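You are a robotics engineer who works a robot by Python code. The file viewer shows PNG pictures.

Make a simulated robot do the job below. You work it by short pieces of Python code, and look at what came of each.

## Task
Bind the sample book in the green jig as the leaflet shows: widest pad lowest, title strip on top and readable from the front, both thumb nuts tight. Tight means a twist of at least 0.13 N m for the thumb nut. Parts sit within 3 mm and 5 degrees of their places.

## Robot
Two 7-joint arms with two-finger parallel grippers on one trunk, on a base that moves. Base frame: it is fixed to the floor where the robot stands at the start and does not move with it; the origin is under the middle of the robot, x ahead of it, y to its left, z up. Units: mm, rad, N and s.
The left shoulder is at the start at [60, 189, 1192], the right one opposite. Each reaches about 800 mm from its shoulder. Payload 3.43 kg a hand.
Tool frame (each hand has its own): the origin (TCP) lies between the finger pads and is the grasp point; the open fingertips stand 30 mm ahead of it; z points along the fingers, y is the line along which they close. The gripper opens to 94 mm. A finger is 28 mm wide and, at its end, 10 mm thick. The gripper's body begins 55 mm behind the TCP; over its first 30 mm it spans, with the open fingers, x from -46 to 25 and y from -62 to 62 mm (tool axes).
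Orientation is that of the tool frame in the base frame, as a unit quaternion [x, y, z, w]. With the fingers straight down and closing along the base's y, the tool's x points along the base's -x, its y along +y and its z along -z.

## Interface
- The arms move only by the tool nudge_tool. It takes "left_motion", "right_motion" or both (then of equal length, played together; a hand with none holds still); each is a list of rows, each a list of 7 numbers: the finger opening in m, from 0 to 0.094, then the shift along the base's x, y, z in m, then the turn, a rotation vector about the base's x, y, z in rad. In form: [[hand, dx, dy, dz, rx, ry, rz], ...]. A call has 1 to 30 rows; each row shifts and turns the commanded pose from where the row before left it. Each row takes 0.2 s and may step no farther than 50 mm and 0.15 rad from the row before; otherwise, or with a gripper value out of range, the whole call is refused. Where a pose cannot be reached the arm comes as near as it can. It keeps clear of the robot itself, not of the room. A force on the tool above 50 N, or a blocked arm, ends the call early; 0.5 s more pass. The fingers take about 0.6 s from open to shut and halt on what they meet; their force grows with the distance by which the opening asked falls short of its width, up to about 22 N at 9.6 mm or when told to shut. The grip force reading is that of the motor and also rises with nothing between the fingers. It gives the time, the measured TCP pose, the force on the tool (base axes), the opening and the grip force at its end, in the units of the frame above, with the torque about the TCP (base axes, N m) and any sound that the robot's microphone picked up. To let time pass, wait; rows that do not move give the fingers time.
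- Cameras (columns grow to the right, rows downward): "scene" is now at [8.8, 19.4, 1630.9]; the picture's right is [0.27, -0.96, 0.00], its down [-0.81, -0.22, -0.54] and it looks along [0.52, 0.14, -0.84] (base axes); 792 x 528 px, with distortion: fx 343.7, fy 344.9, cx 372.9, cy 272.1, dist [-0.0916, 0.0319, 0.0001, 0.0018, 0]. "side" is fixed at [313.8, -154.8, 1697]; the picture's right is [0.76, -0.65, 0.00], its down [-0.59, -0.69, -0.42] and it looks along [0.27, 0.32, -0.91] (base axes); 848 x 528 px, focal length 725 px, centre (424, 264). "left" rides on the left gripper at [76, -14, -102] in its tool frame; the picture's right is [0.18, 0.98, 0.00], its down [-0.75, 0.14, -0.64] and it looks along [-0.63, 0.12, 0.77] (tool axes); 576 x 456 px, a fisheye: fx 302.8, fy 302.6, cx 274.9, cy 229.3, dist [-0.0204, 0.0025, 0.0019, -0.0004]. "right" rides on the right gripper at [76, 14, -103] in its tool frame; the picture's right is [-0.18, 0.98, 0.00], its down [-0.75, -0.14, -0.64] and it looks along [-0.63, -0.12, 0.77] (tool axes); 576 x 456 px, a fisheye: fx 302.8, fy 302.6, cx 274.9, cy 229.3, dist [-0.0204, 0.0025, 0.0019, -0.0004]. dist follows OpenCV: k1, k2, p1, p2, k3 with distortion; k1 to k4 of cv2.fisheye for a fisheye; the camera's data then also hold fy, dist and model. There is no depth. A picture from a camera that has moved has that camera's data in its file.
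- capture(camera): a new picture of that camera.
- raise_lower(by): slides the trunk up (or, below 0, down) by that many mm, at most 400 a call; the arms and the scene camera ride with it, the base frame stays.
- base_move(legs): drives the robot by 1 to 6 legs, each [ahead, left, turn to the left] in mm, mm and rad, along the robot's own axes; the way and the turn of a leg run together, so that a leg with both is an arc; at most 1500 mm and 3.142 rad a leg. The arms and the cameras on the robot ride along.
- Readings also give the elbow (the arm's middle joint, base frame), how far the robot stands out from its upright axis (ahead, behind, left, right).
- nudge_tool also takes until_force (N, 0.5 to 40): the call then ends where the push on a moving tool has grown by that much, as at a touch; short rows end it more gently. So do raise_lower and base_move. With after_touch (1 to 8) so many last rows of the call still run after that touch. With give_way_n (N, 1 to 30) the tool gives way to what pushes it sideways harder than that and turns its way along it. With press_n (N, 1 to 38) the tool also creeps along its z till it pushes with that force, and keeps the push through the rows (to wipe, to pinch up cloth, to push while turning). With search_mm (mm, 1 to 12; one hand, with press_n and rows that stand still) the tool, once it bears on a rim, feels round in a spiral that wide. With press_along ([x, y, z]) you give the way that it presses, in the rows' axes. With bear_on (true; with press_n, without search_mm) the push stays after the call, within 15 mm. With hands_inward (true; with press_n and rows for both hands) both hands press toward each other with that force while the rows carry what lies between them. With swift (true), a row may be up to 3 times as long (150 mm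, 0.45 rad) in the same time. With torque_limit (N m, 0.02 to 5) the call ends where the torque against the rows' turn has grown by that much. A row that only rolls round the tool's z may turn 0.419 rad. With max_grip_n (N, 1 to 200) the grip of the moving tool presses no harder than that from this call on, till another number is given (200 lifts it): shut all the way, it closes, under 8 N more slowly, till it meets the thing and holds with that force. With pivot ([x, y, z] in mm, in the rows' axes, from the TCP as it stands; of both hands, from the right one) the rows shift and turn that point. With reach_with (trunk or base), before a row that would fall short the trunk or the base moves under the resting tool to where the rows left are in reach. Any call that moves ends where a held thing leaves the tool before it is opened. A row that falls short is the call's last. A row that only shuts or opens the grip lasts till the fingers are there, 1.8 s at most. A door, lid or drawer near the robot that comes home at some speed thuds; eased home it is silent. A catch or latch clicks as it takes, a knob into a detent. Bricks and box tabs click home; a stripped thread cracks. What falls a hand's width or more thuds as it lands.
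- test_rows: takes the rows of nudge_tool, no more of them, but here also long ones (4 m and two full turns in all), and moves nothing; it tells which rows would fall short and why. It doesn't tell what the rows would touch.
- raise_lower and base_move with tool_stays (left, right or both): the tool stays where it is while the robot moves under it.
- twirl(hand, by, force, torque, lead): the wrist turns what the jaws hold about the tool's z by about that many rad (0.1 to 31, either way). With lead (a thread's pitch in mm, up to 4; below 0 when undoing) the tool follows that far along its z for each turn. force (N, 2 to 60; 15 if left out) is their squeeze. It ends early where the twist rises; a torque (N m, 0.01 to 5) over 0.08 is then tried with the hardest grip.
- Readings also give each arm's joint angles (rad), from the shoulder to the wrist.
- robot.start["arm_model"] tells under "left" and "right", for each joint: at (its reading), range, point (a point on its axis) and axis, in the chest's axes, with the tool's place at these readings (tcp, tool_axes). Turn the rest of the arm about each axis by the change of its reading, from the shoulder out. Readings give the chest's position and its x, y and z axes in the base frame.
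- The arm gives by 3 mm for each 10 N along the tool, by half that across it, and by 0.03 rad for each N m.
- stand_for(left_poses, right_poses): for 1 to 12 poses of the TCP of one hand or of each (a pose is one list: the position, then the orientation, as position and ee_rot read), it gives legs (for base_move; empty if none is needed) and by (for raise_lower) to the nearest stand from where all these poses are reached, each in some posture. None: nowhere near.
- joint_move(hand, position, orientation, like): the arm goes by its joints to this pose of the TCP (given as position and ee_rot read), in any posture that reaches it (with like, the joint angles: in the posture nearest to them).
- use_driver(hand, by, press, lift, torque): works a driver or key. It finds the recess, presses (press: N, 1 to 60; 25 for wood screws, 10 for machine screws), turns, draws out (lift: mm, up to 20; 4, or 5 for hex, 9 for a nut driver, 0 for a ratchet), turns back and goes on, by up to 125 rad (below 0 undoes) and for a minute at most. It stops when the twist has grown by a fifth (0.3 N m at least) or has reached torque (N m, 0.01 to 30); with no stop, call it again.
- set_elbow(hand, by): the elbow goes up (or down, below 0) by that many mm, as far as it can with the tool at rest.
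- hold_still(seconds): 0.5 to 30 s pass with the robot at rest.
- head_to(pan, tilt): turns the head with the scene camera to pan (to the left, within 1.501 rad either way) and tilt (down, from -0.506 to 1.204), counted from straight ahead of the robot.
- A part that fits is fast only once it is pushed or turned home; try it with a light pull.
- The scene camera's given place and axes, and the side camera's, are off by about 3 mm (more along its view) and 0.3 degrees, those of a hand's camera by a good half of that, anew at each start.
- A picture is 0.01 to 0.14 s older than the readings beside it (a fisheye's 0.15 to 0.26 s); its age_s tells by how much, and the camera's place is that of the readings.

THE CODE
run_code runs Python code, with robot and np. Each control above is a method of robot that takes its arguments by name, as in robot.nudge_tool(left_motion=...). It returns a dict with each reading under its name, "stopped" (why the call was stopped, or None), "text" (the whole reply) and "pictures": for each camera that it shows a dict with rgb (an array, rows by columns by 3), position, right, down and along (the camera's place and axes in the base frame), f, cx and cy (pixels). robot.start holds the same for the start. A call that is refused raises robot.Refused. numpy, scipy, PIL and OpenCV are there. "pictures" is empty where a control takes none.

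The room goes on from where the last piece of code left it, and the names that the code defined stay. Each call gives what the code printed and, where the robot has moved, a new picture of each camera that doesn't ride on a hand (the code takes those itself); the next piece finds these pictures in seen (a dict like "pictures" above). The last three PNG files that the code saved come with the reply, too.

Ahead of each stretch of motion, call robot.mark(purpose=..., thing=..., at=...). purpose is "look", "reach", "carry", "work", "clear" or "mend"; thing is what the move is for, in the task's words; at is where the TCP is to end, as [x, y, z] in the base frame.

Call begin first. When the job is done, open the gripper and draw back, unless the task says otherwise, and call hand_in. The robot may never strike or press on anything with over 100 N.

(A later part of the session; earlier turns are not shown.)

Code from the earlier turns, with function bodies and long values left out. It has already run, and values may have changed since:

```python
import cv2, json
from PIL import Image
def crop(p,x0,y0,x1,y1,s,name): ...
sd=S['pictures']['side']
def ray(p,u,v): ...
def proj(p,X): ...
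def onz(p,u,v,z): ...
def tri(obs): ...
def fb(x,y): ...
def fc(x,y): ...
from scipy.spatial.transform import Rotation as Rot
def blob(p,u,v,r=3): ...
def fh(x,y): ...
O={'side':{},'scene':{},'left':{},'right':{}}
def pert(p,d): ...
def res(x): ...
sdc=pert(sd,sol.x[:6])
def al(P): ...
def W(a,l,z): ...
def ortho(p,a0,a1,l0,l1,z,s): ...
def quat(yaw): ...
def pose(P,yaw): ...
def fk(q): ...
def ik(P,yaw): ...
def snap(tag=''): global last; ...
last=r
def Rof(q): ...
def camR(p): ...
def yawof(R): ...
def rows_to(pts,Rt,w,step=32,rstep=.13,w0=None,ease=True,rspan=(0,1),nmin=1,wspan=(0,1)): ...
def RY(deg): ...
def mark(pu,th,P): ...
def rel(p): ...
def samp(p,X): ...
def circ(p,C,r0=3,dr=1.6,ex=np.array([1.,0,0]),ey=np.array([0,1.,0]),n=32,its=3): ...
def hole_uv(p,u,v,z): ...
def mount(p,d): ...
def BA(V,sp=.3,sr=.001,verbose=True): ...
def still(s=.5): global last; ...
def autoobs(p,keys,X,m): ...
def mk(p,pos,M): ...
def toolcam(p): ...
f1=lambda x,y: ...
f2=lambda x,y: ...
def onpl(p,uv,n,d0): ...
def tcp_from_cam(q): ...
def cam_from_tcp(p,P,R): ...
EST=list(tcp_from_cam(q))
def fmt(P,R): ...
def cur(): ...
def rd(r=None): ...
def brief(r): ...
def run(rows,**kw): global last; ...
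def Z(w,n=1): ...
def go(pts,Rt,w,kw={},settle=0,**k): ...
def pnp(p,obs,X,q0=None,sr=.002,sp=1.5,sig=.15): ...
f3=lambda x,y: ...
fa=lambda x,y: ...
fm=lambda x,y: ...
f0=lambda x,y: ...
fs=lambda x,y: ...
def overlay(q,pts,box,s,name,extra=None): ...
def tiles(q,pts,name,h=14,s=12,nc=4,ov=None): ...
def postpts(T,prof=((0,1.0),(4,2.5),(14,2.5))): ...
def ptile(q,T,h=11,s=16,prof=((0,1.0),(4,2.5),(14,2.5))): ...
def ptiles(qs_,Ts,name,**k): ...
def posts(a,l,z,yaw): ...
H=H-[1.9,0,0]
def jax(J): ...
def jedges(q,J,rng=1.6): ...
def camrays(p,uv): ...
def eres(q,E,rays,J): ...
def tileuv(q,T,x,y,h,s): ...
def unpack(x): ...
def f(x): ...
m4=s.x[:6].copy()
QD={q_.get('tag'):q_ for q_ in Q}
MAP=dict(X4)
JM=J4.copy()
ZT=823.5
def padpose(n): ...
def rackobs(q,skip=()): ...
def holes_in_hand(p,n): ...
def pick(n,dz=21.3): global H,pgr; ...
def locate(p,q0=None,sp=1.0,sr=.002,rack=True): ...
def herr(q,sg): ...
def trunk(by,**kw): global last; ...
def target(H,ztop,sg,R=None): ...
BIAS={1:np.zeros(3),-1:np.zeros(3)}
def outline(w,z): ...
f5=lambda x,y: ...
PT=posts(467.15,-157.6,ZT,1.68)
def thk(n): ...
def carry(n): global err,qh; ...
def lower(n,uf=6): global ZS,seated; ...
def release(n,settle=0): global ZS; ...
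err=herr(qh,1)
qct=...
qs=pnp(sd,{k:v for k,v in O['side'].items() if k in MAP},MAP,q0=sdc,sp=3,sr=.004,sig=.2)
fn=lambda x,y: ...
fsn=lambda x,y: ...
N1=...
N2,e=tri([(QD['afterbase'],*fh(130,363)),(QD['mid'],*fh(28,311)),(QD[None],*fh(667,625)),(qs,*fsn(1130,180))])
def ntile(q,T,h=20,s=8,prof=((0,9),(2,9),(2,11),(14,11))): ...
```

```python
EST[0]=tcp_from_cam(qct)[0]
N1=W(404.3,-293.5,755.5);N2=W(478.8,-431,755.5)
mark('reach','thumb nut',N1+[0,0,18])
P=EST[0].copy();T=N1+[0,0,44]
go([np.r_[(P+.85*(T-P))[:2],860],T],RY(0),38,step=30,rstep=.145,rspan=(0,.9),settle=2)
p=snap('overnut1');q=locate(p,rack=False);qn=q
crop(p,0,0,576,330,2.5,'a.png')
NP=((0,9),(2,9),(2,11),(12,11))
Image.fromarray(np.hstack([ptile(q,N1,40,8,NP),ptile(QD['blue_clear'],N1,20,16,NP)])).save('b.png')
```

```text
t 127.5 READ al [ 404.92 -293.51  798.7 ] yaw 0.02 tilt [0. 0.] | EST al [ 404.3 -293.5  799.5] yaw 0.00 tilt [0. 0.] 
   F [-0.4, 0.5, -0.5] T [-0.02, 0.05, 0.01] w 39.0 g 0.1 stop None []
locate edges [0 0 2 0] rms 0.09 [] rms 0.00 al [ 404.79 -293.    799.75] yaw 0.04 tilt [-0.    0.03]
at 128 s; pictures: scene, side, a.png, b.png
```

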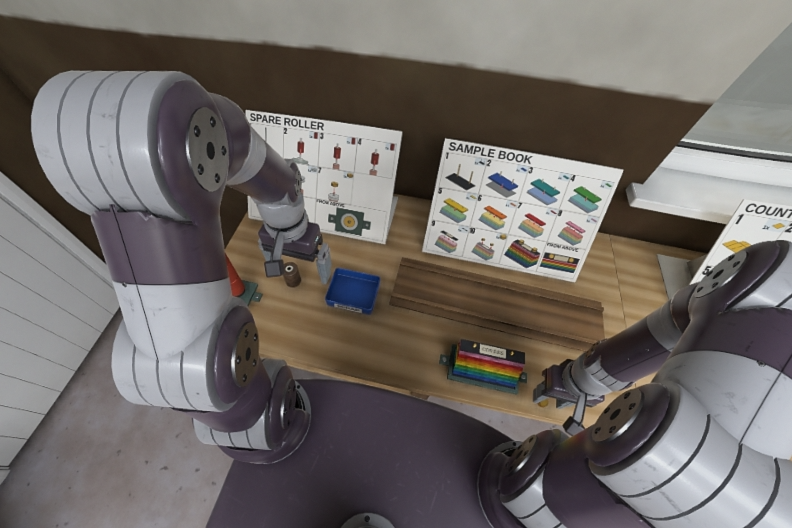

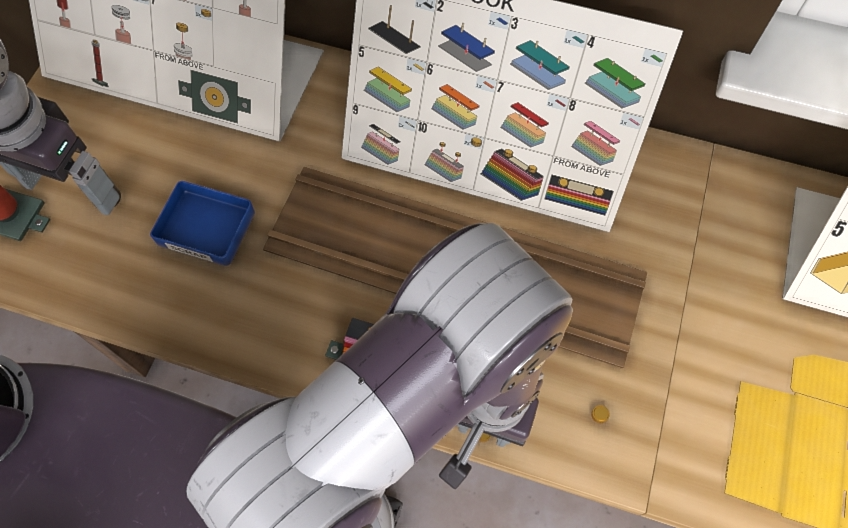

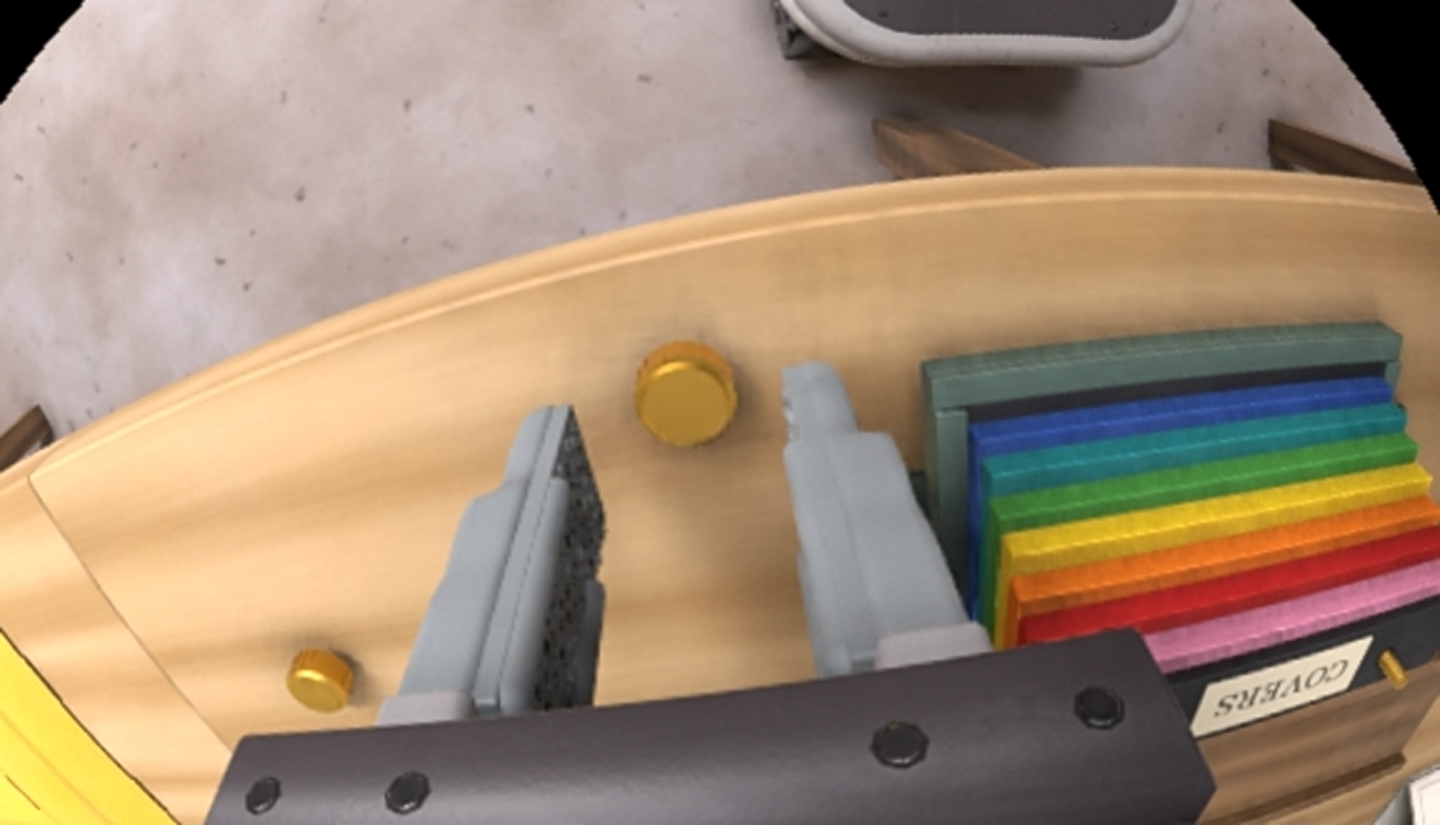

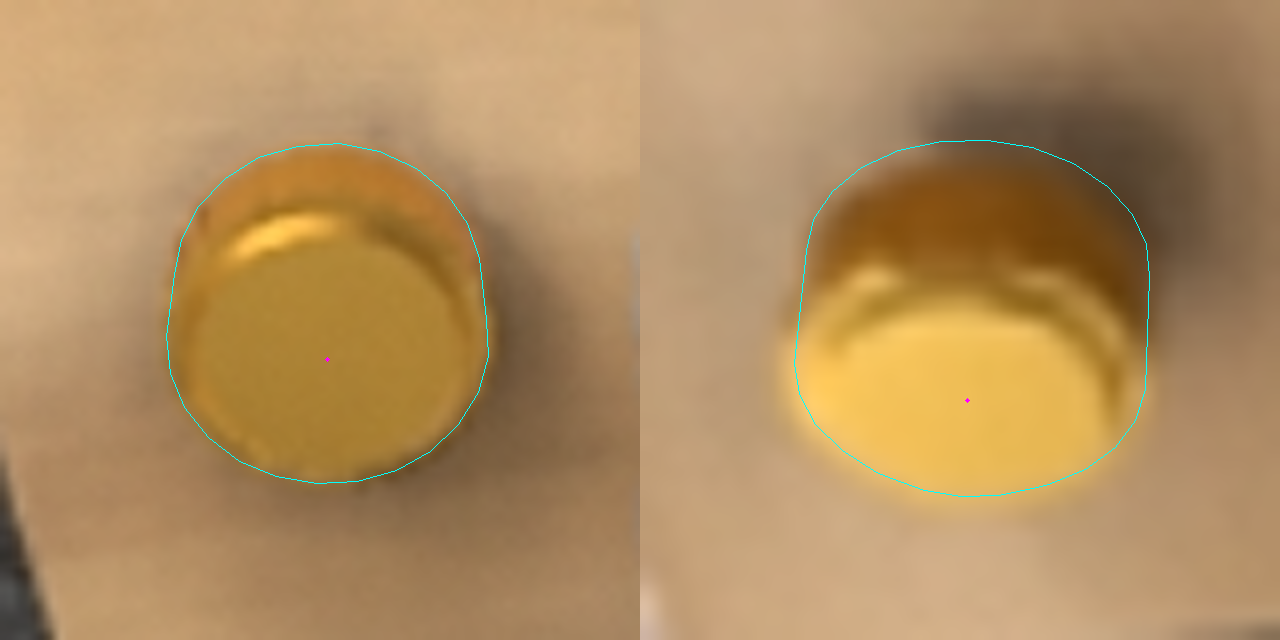

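```python
def corner(p,u,v,w=3):
    g=cv2.cvtColor(np.ascontiguousarray(p['rgb']),cv2.COLOR_RGB2GRAY).astype(np.float32)
    return tuple(cv2.cornerSubPix(g,np.array([[[u,v]]],np.float32),(w,w),(-1,-1),(3,50,.001))[0,0].astype(float))
LM={k:onz(qct,*corner(qct,*fh(*a)),813.1) for k,a in dict(lNL=(618,290),lFL=(713,272),lFR=(750,493),lNR=(668,504)).items()}
for k in LM:print(k,al(LM[k]))
o,U,Vv=jax(JM);LM['oNR']=o+U*JM[4]+Vv*JM[6];LM['oNL']=o+U*JM[4]+Vv*JM[5];LM['iNR']=o+U*(JM[4]+8)+Vv*(JM[6]+8);LM['tipL']=PT[0]-[0,0,2.5];LM['tipR']=PT[1]-[0,0,2.5]
ob={k:corner(qn,*fh(*a)) for k,a in dict(lNL=(1374,636),lFL=(1347,690),lFR=(1190,738),lNR=(1207,684)).items()}
ob['iNR']=corner(qn,*fh(967,408));ob['tipL']=fh(1398,680)
qn2=pnp(qn,ob,LM,q0=qn,sp=.7,sr=.002,sig=.4)
tiles(qn2,[LM[k] for k in('lNL','lFL','lFR','lNR','oNR','oNL','iNR','tipL')],'a.png')
uv=tileuv(qn,N1,327,357,40,8)
X,e=tri([(qn2,*uv),(QD['blue_clear'],*tileuv(QD['blue_clear'],N1,965,410,20,16)),(QD['mid'],*fh(159,54))]);print(al(X),e)
for z in(755.5,756.5,757.5):print(al(onz(qn2,*uv,z)),al(onz(qn2,*fh(317,690),z)))
```

```text
lNL [ 454.2  -130.25  813.1 ]
lFL [ 474.05 -129.52  813.1 ]
lFR [ 476.05 -185.42  813.1 ]
lNR [ 456.09 -186.16  813.1 ]
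pnp n 6 rms 1.20 al [ 405.83 -292.78  799.66] yaw 0.11 tilt [ 0.04 -0.  ]
[ 405.04 -293.1   755.88] [0.14, 1.05, 1.12]
[ 405.18 -293.27  755.5 ] [ 478.21 -428.49  755.5 ]
[ 404.68 -293.17  756.5 ] [ 477.2  -427.47  756.5 ]
[ 404.17 -293.07  757.5 ] [ 476.2  -426.44  757.5 ]
at 128 s; pictures: a.png
```

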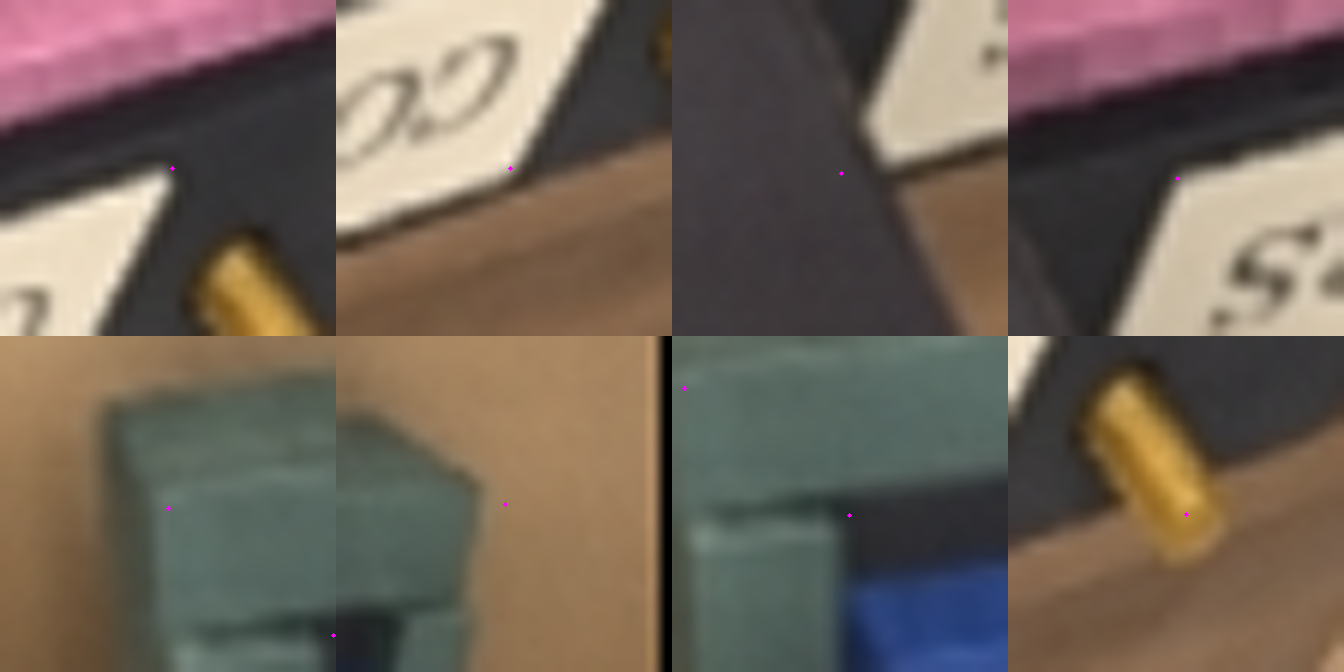

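```python
EST[0]=tcp_from_cam(qn2)[0];N1=W(405.0,-293.2,755.9)
run(rows_to([N1+[0,0,18]],RY(0),34,step=14)+Z(34)+Z(0,3))
p=snap('gripnut1');pn1=p;crop(p,0,0,576,330,2.5,'a.png')
def ntool(p,c,h=45,s=8,prof=((0,9.3),(2,11),(12,11))):
    q=toolcam(p);u,v=np.round(proj(q,[0,0,22])[0]).astype(int);im=overlay(q,[c],(u-h,v-h,u+h,v+h),s,None);an=np.linspace(0,2*np.pi,60)
    for d,r in prof:
        uv=(proj(q,np.array(c)+np.c_[r*np.cos(an),r*np.sin(an),d+0*an])-[u-h,v-h]+.5)*s-.5
        for x,y in uv[::2]:cv2.circle(im,(int(round(x)),int(round(y))),1,(0,255,255),-1)
    return im
Image.fromarray(ntool(p,[0,0,18],s=12)).save('b.png');print(last['right_joint angles'])
```

```text
t 129.2 READ al [ 403.63 -293.35  773.5 ] yaw -0.09 tilt [-0.33  0.09] | EST al [ 405.  -293.2  773.9] yaw 0.00 tilt [0. 0.] 
   F [0.2, -0.3, -0.2] T [-0.01, -0.02, 0.02] w 21.2 g 21.8 stop None []
[0.518, 0.155, 1.122, 1.812, 0.007, 0.058, -0.524]
at 129 s; pictures: scene, side, a.png, b.png
```

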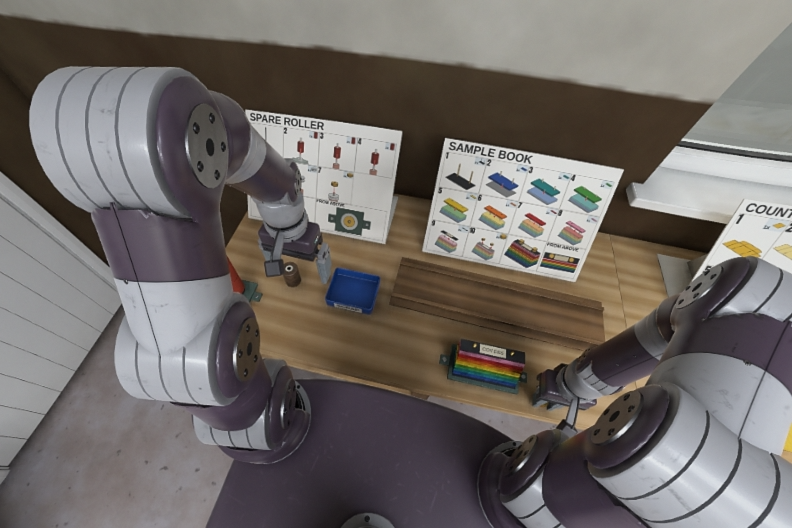

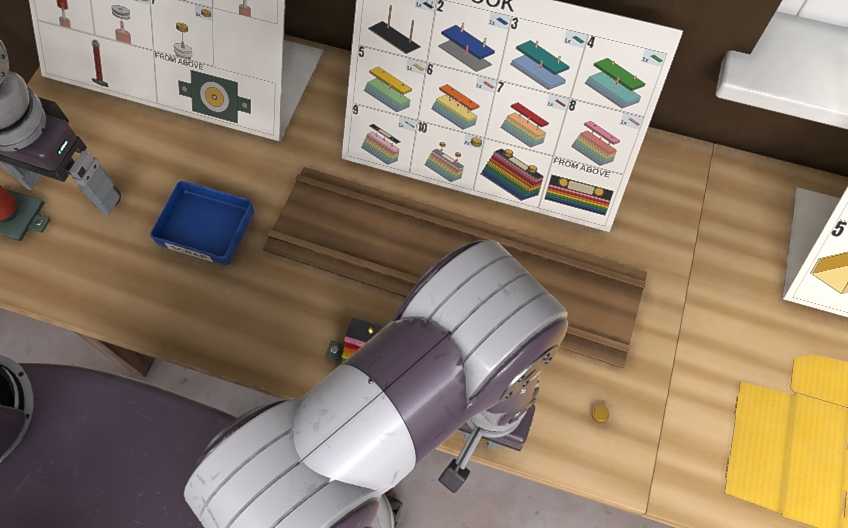

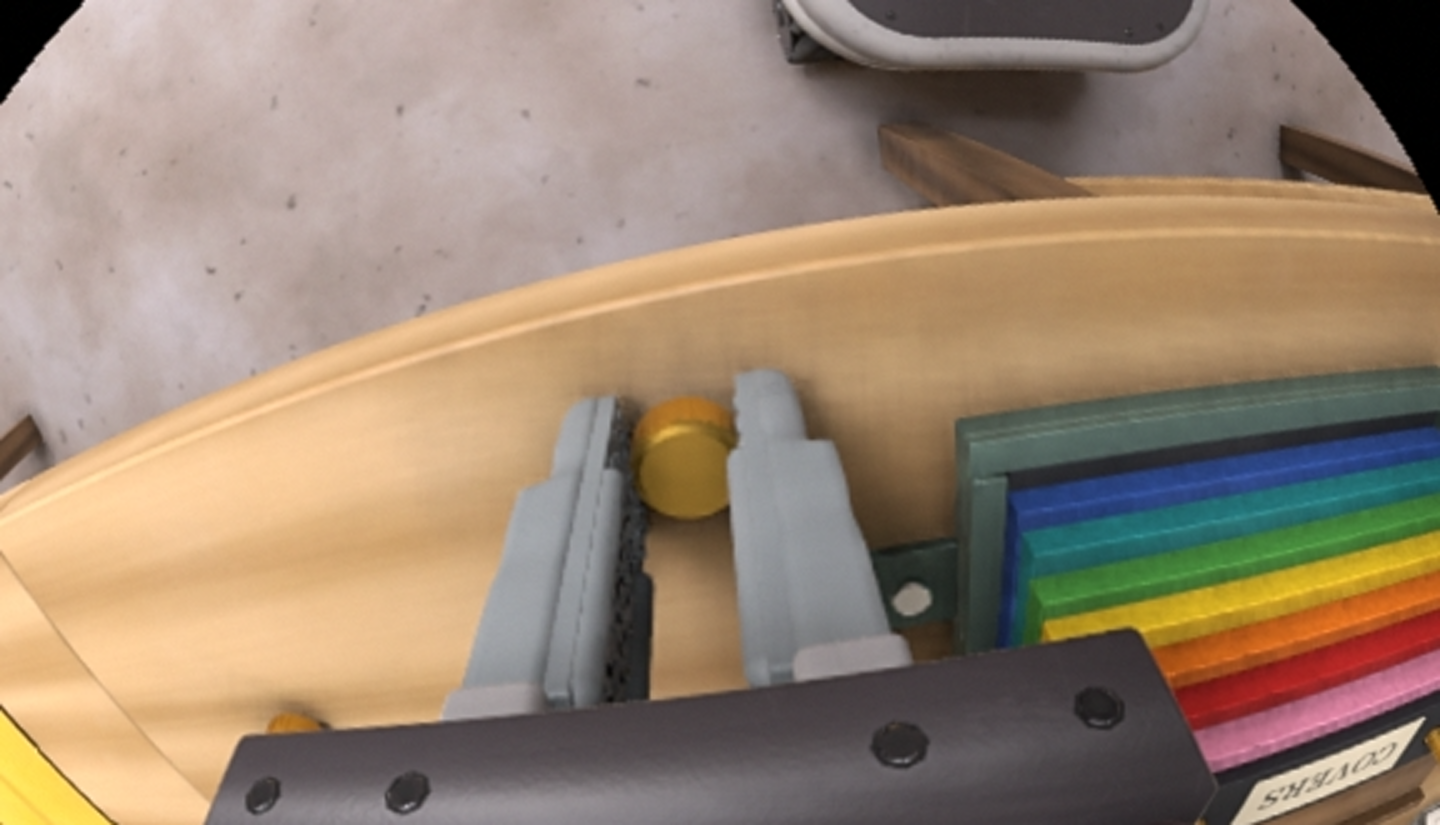

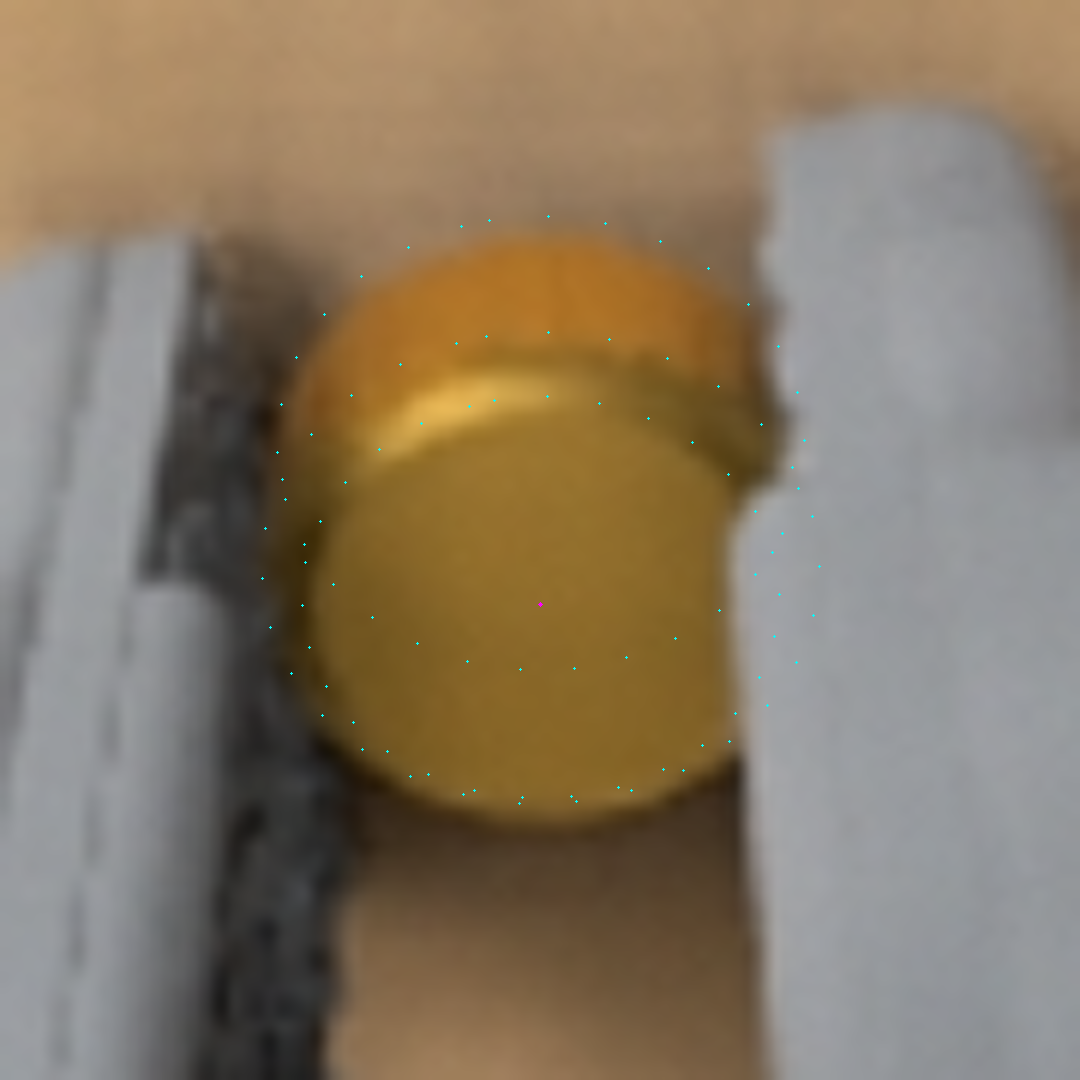

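```python
NC=np.array([-.7,.1,29.7]);AX=np.array([.3,.2,0])
def nuttarget(i,zb,R): return np.r_[PT[i][:2],zb]-R.apply(NC)
R=RY(92);T=nuttarget(0,ZT+4,R);P=EST[0].copy()
mark('carry','thumb nut',nuttarget(0,ZT-2,R))
go([np.r_[P[:2],872],np.r_[T[:2],872],T],R,0,step=32,rstep=.145,rspan=(.12,.9),settle=2)
p=snap('hovernut1');qh=locate(p,rack=False);crop(p,0,0,576,330,2.5,'a.png')
Image.fromarray(ntool(p,NC-[0,0,12],s=8)).save('b.png');print(last['right_joint angles'])
Pa,Ra=tcp_from_cam(qh);print('post-nut',al(PT[0]-Pa-Ra.apply(NC)))
tiles(qh,[LM[k] for k in('lNL','lFL','lFR','lNR','tipR')],'c.png',nc=5,s=10)
```

```text
t 133.5 READ al [ 465.24 -117.44  856.6 ] yaw 92.10 tilt [-0.34  0.33] | EST al [ 466.1  -118.31  857.2 ] yaw 92.00 tilt [0. 0.] 
   F [0.6, 0.0, 0.1] T [-0.01, -0.01, 0.0] w 21.2 g 22.0 stop None []
locate edges [ 0 46  5  0] rms 0.19 [] rms 0.00 al [ 464.57 -117.61  856.59] yaw 92.05 tilt [-0.3   0.31]
[-0.215, 0.094, 0.784, 1.965, 0.014, 0.302, -1.405]
post-nut [ 1.69 -0.86 -3.4 ]
at 134 s; pictures: scene, side, a.png, b.png, c.png
```

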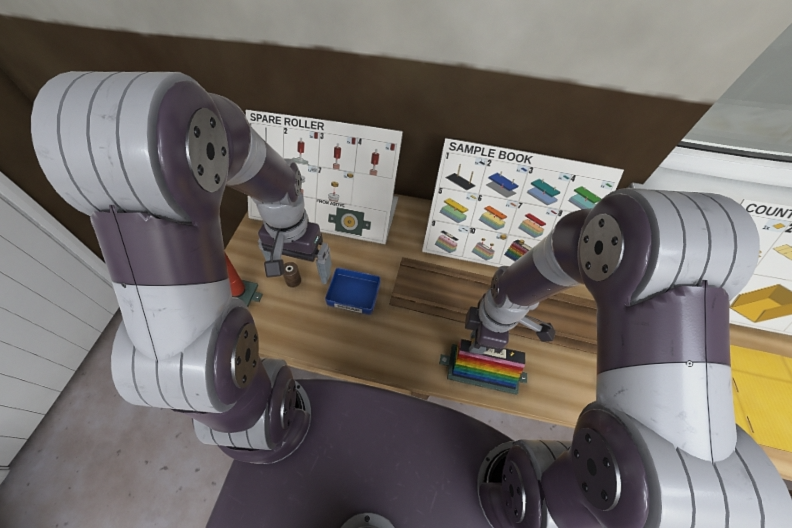

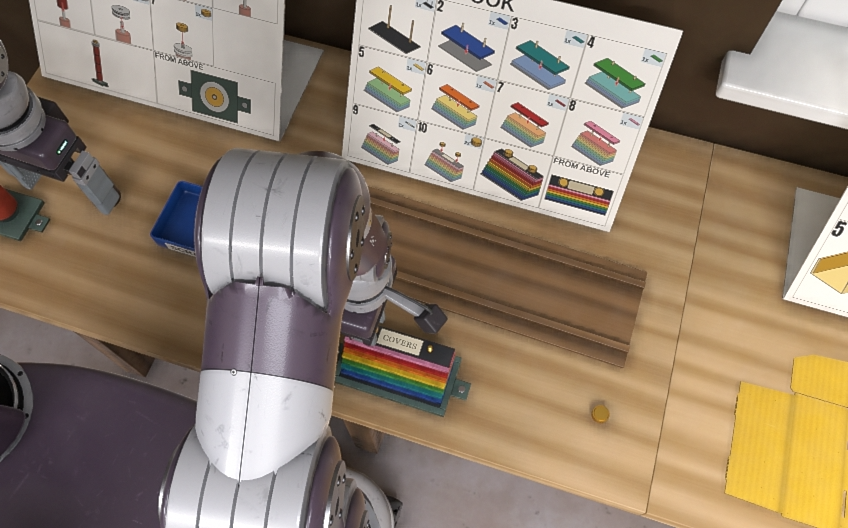

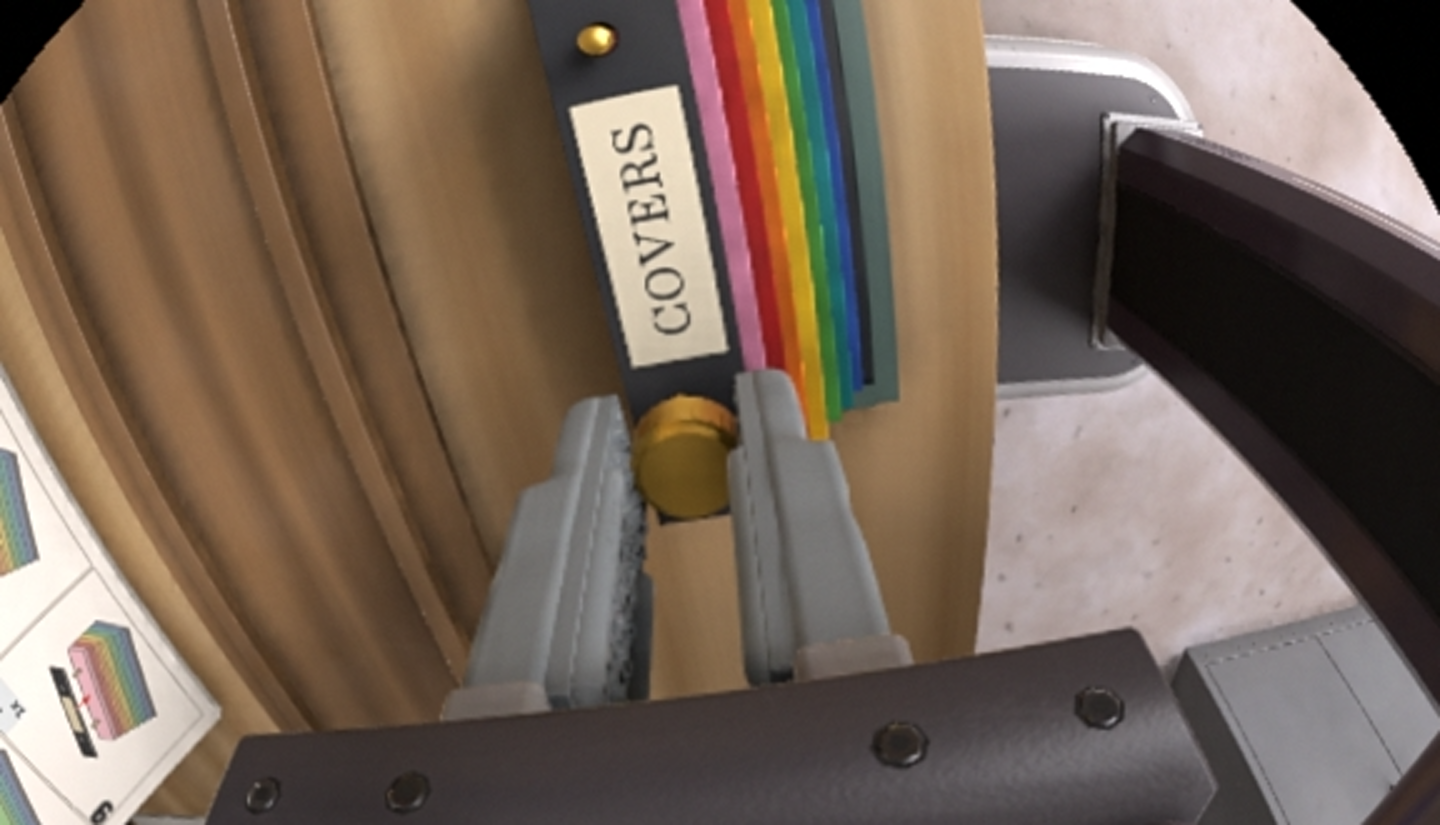

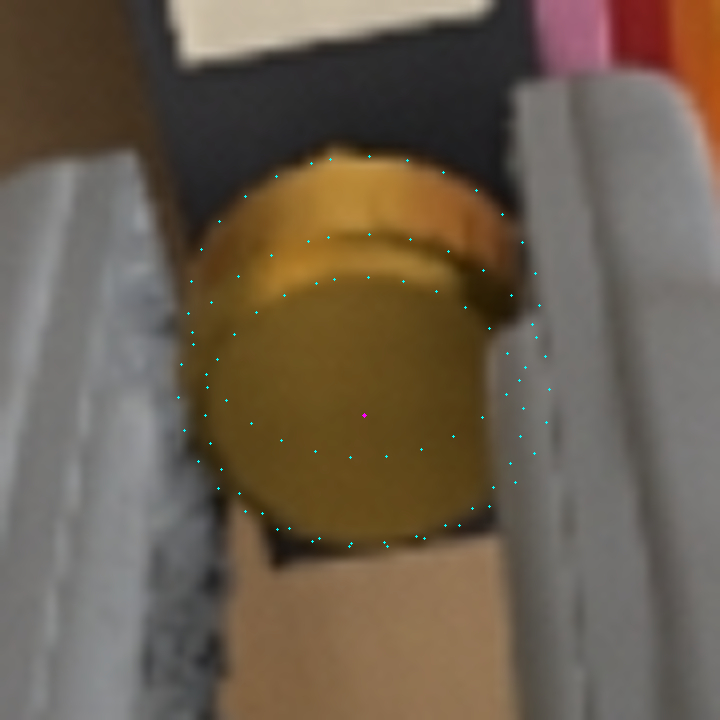

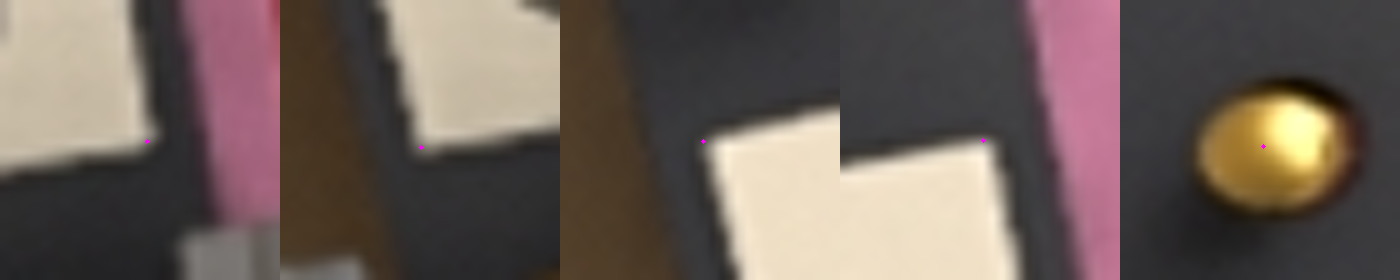

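```python
def label_loc(q,ks=('lNL','lFL','lFR','lNR')):
    ob={k:corner(q,*proj(q,LM[k])[0]) for k in ks};return pnp(q,ob,LM,q0=q,sp=.5,sr=.0012,sig=.25)
NC=np.array([-.55,.1,29.7])
qh=label_loc(qh);Pa,Ra=tcp_from_cam(qh);e=PT[0]-Pa-Ra.apply(NC);print(al(e));EST[0]=Pa.copy()
rows=[[0.,float(e[0]/1000),float(e[1]/1000),-.001,0,0,0]]+[[0.,0,0,-.0015,0,0,0]]*7
Pc=Pa+e;Rc=EST[1]
run(rows,until_force=3);EST[:]=[np.r_[Pc[:2],last['right_position'][2]],Rc]
p=snap('nut1on');qh=label_loc(locate(p,rack=False));crop(p,0,0,576,330,2.5,'a.png')
Image.fromarray(ntool(p,NC-[0,0,12],s=8)).save('b.png')
Pa,Ra=tcp_from_cam(qh);print('post-nut',al(PT[0]-Pa-Ra.apply(NC)))
```

```text
pnp n 4 rms 0.19 al [ 464.72 -117.68  856.56] yaw 92.07 tilt [-0.29  0.3 ]
[ 1.53 -0.64 -3.36]
t 135.9 READ al [ 466.16 -119.46  846.7 ] yaw 92.10 tilt [-0.22  0.14] | EST al [ 466.16 -119.46  846.7 ] yaw 92.10 tilt [-0.22  0.14] 
   F [0.2, 1.0, -0.7] T [-0.07, -0.04, -0.03] w 21.2 g 21.9 stop stopped in row 8 (right hand): the force on the tool changed by as much as was asked; the commanded pose now lies on the row's line, as far along as the tool got ["stopped in row 8 (right hand): the force on the tool changed by as much as was asked; the commanded pose now lies on the row's line, as far along as the tool got"]
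locate edges [ 0 46  5  0] rms 0.19 [] rms 0.00 al [ 466.53 -118.72  847.73] yaw 92.04 tilt [-0.2   0.23]
pnp n 4 rms 0.40 al [ 465.82 -117.83  846.52] yaw 92.33 tilt [-0.21  0.23]
post-nut [ 0.39 -0.45  6.67]
at 136 s; pictures: scene, side, a.png, b.png
```

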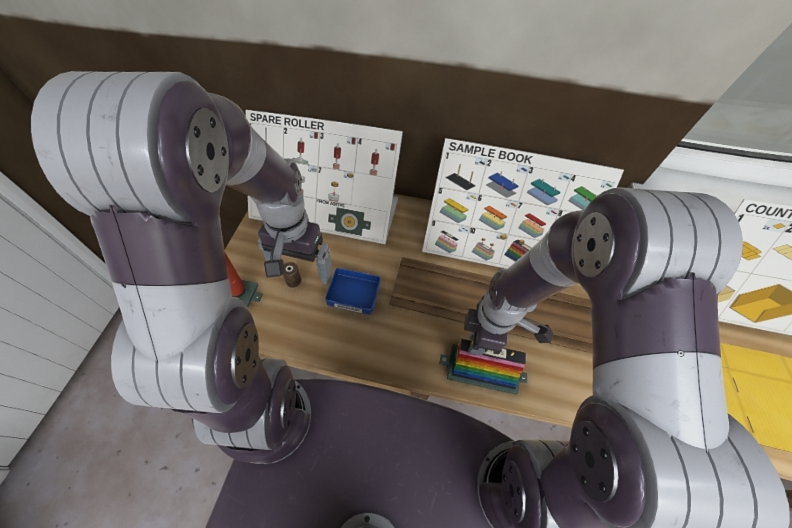

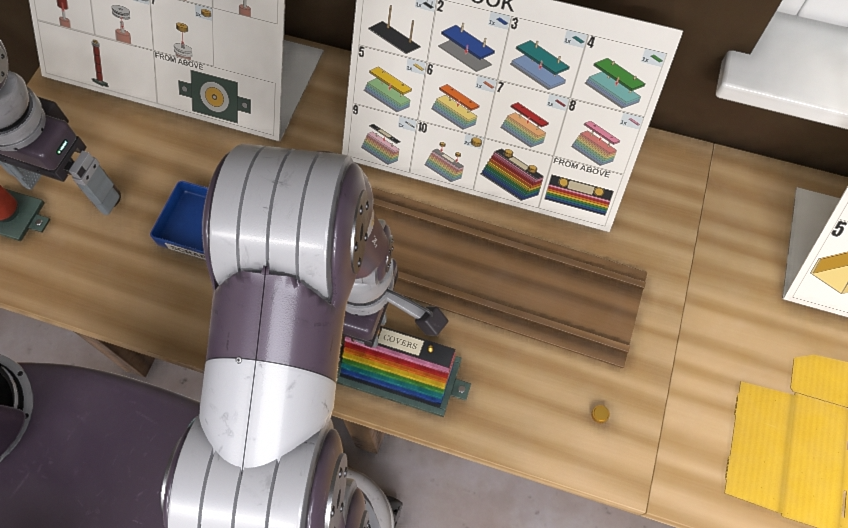

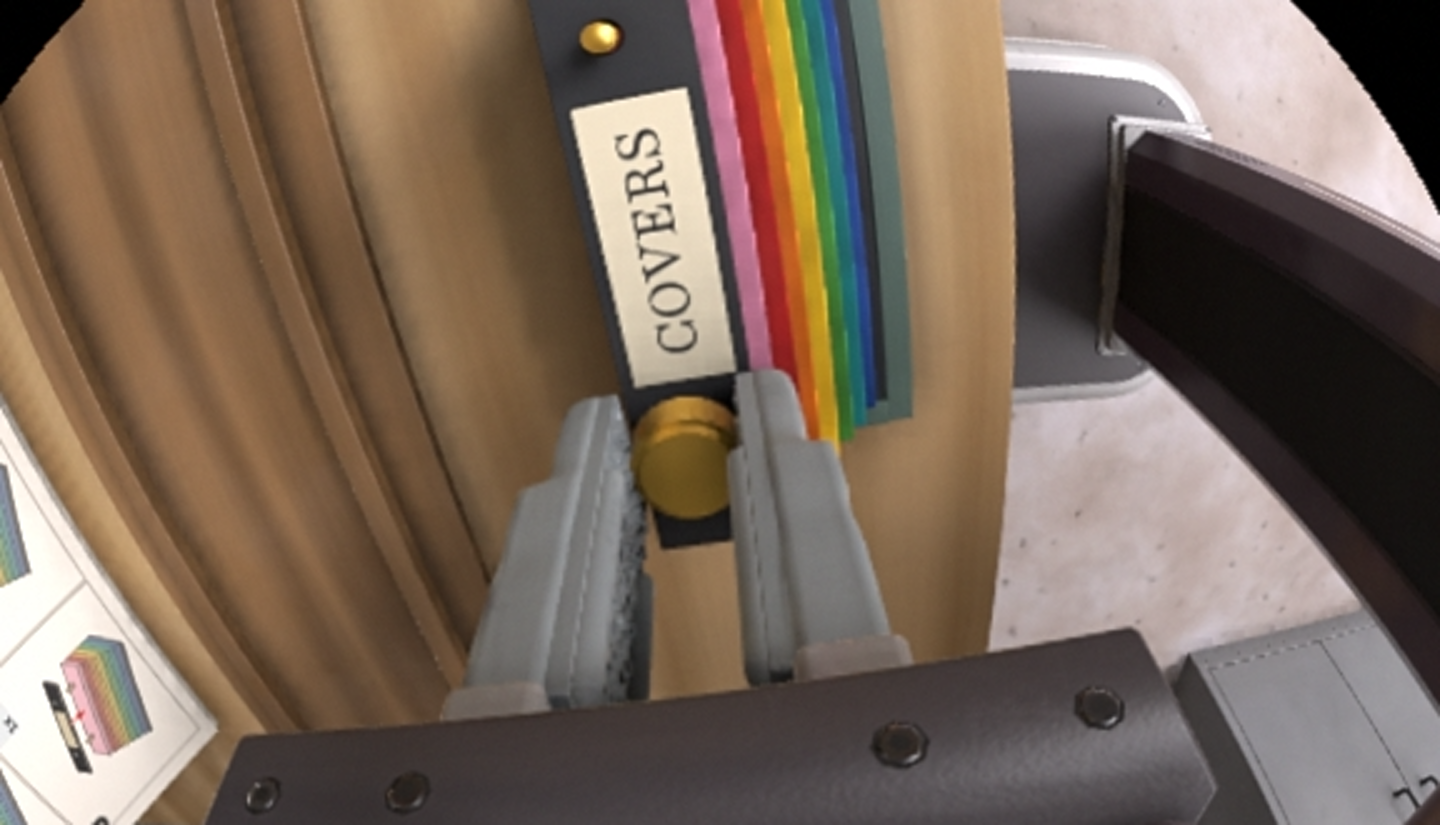

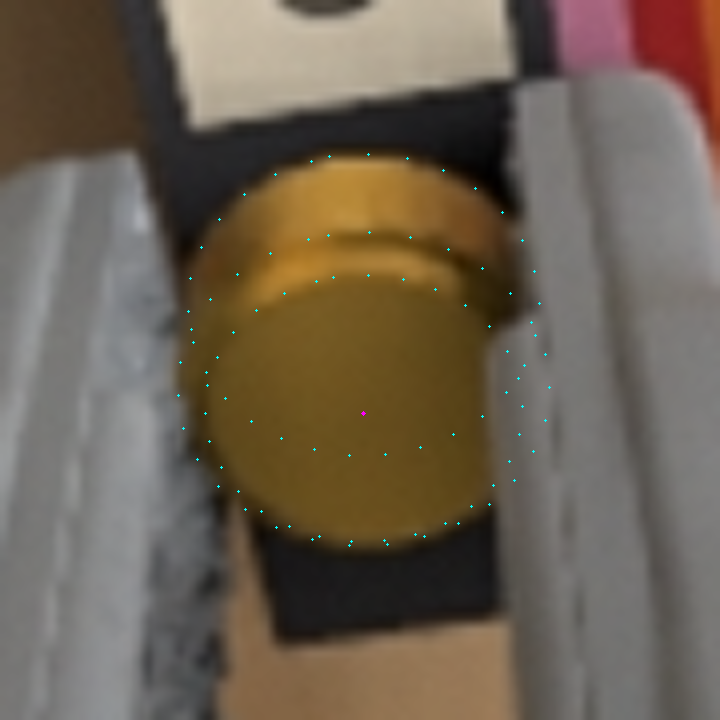

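```python
mark('work','thumb nut',np.r_[PT[0][:2],843])
def first_turn(n,a=.385,press=3):
    global last
    P,R=cur();pv=R.apply(np.r_[(NC-AX)[:2],0]);rows=[[0.,0,0,0,0,0,-a]]*n+Z(0,2)
    try: last=robot.nudge_tool(right_motion=rows,press_n=press,torque_limit=.12,pivot=[float(x) for x in pv])
    except robot.Refused as ex:
        print('refused',ex);return False
    EST[:]=rd();brief(last);print(last['right_joint angles']);return True
if first_turn(11):
    p=snap('nut1t1');qh=locate(p,rack=False);crop(p,0,0,576,330,2.5,'a.png');Image.fromarray(ntool(p,NC-[0,0,12],s=8)).save('b.png')
    Pa,Ra=tcp_from_cam(qh);print('post-nut',al(PT[0]-Pa-Ra.apply(NC)))
```

```text
t 138.7 READ al [ 467.27 -117.33  845.9 ] yaw -150.67 tilt [0.23 0.11] | EST al [ 467.27 -117.33  845.9 ] yaw -150.67 tilt [0.23 0.11] 
   F [0.5, -1.3, 2.1] T [-0.04, 0.02, 0.06] w 21.2 g 22.2 stop None []
[-0.22, 0.145, 0.773, 1.965, -0.005, 0.255, 2.855]
locate edges [ 0  0 17  4] rms 0.43 [] rms 0.00 al [ 467.75 -117.51  846.02] yaw -150.13 tilt [0.2  0.07]
post-nut [-1.45  0.22  7.18]
at 139 s; pictures: scene, side, a.png, b.png
```

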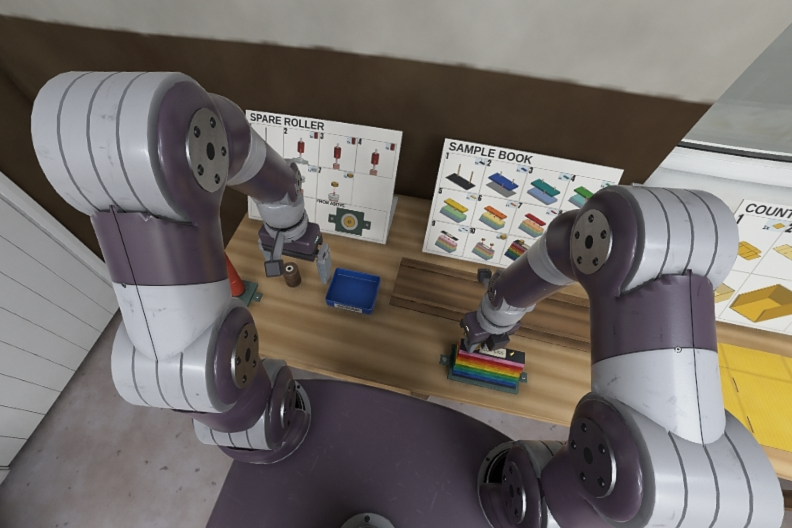

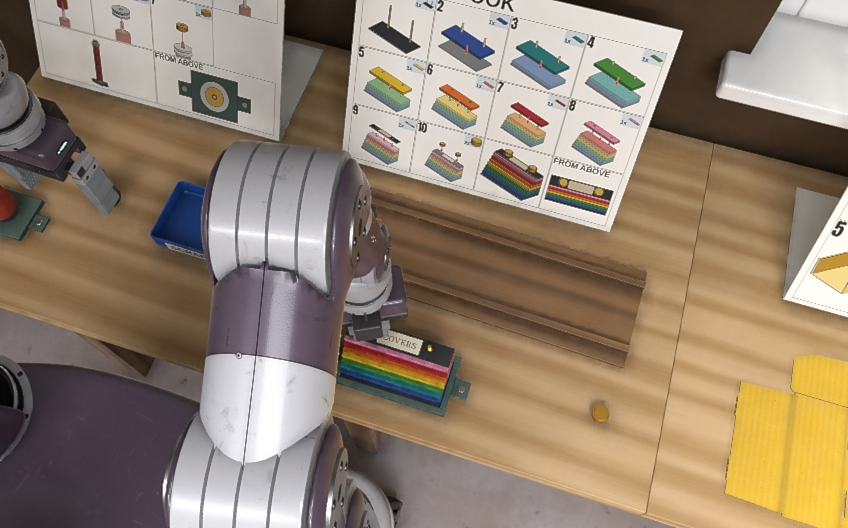

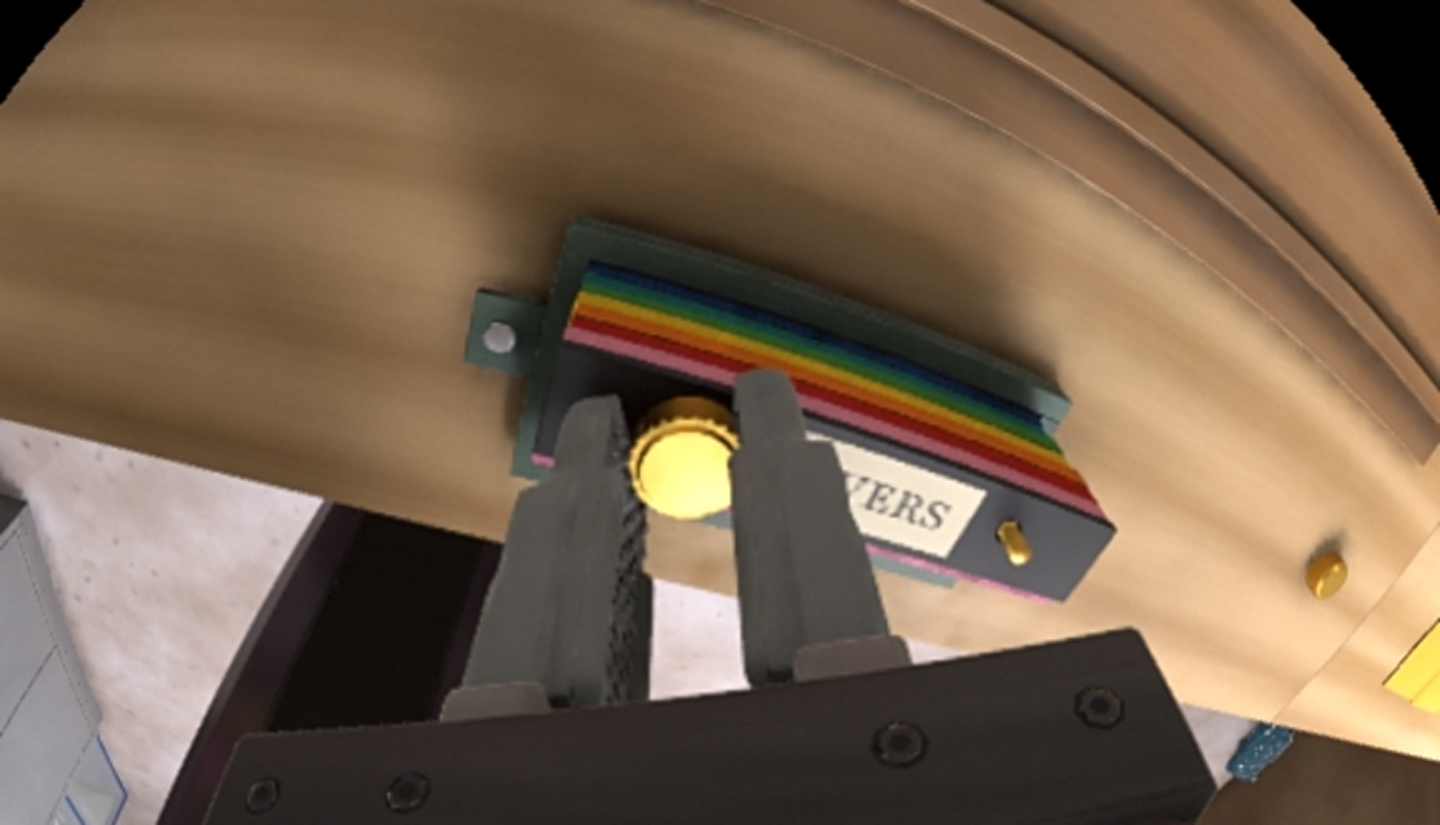

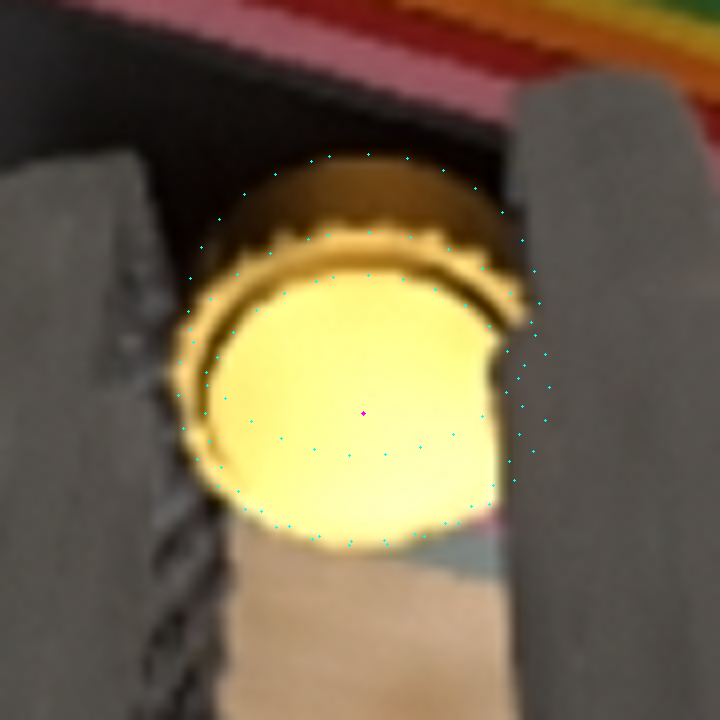

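```python
for k,a in dict(tNR=(688,624),tFR=(777,611),tNL=(561,103)).items():LM[k]=onz(qct,*corner(qct,*fh(*a)),813.0);print(k,al(LM[k]))
ob={k:corner(p,*fh(*a)) for k,a in dict(lFR=(986,491),lNR=(947,558),tFR=(1116,530),tNR=(1063,601)).items()}
ob['tNL']=fh(531,453)
Pr,Rr=rd();Pc_,Rc_=tcp_from_cam(mount(p,m4));print(fmt(Pc_,Rc_))
q=pnp(p,ob,LM,q0=cam_from_tcp(p,(Pr+Pc_)/2,Rot.concatenate([Rr,Rc_]).mean()),sp=.6,sr=.0015,sig=.35)
Pa,Ra=tcp_from_cam(q);print('post-nut',al(PT[0]-Pa-Ra.apply(NC)),'post-axis',al(PT[0]-Pa-Ra.apply(AX+[0,0,25])))
tiles(q,[LM[k] for k in('lFR','lNR','tFR','tNR','tNL','tipR','oNL','oNR')],'c.png',nc=4,s=10)
print(al(tri([(q,*fh(1331,578)),(qn2,*fh(317,690)),(qs,*fsn(1130,180))])[0]))
```

```text
tNR [ 454.56 -227.14  813.  ]
tFR [ 479.84 -226.4   813.  ]
tNL [450.08 -87.63 813.  ]
al [ 467.78 -117.48  845.4 ] yaw -150.63 tilt [ 0.15 -0.01]
pnp n 5 rms 0.91 al [ 466.77 -117.22  846.78] yaw -150.44 tilt [0.11 0.14]
post-nut [-0.42 -0.12  6.42] post-axis [-1.2  -0.44  1.72]
[ 479.65 -430.73  753.15]
at 139 s; pictures: c.png
```

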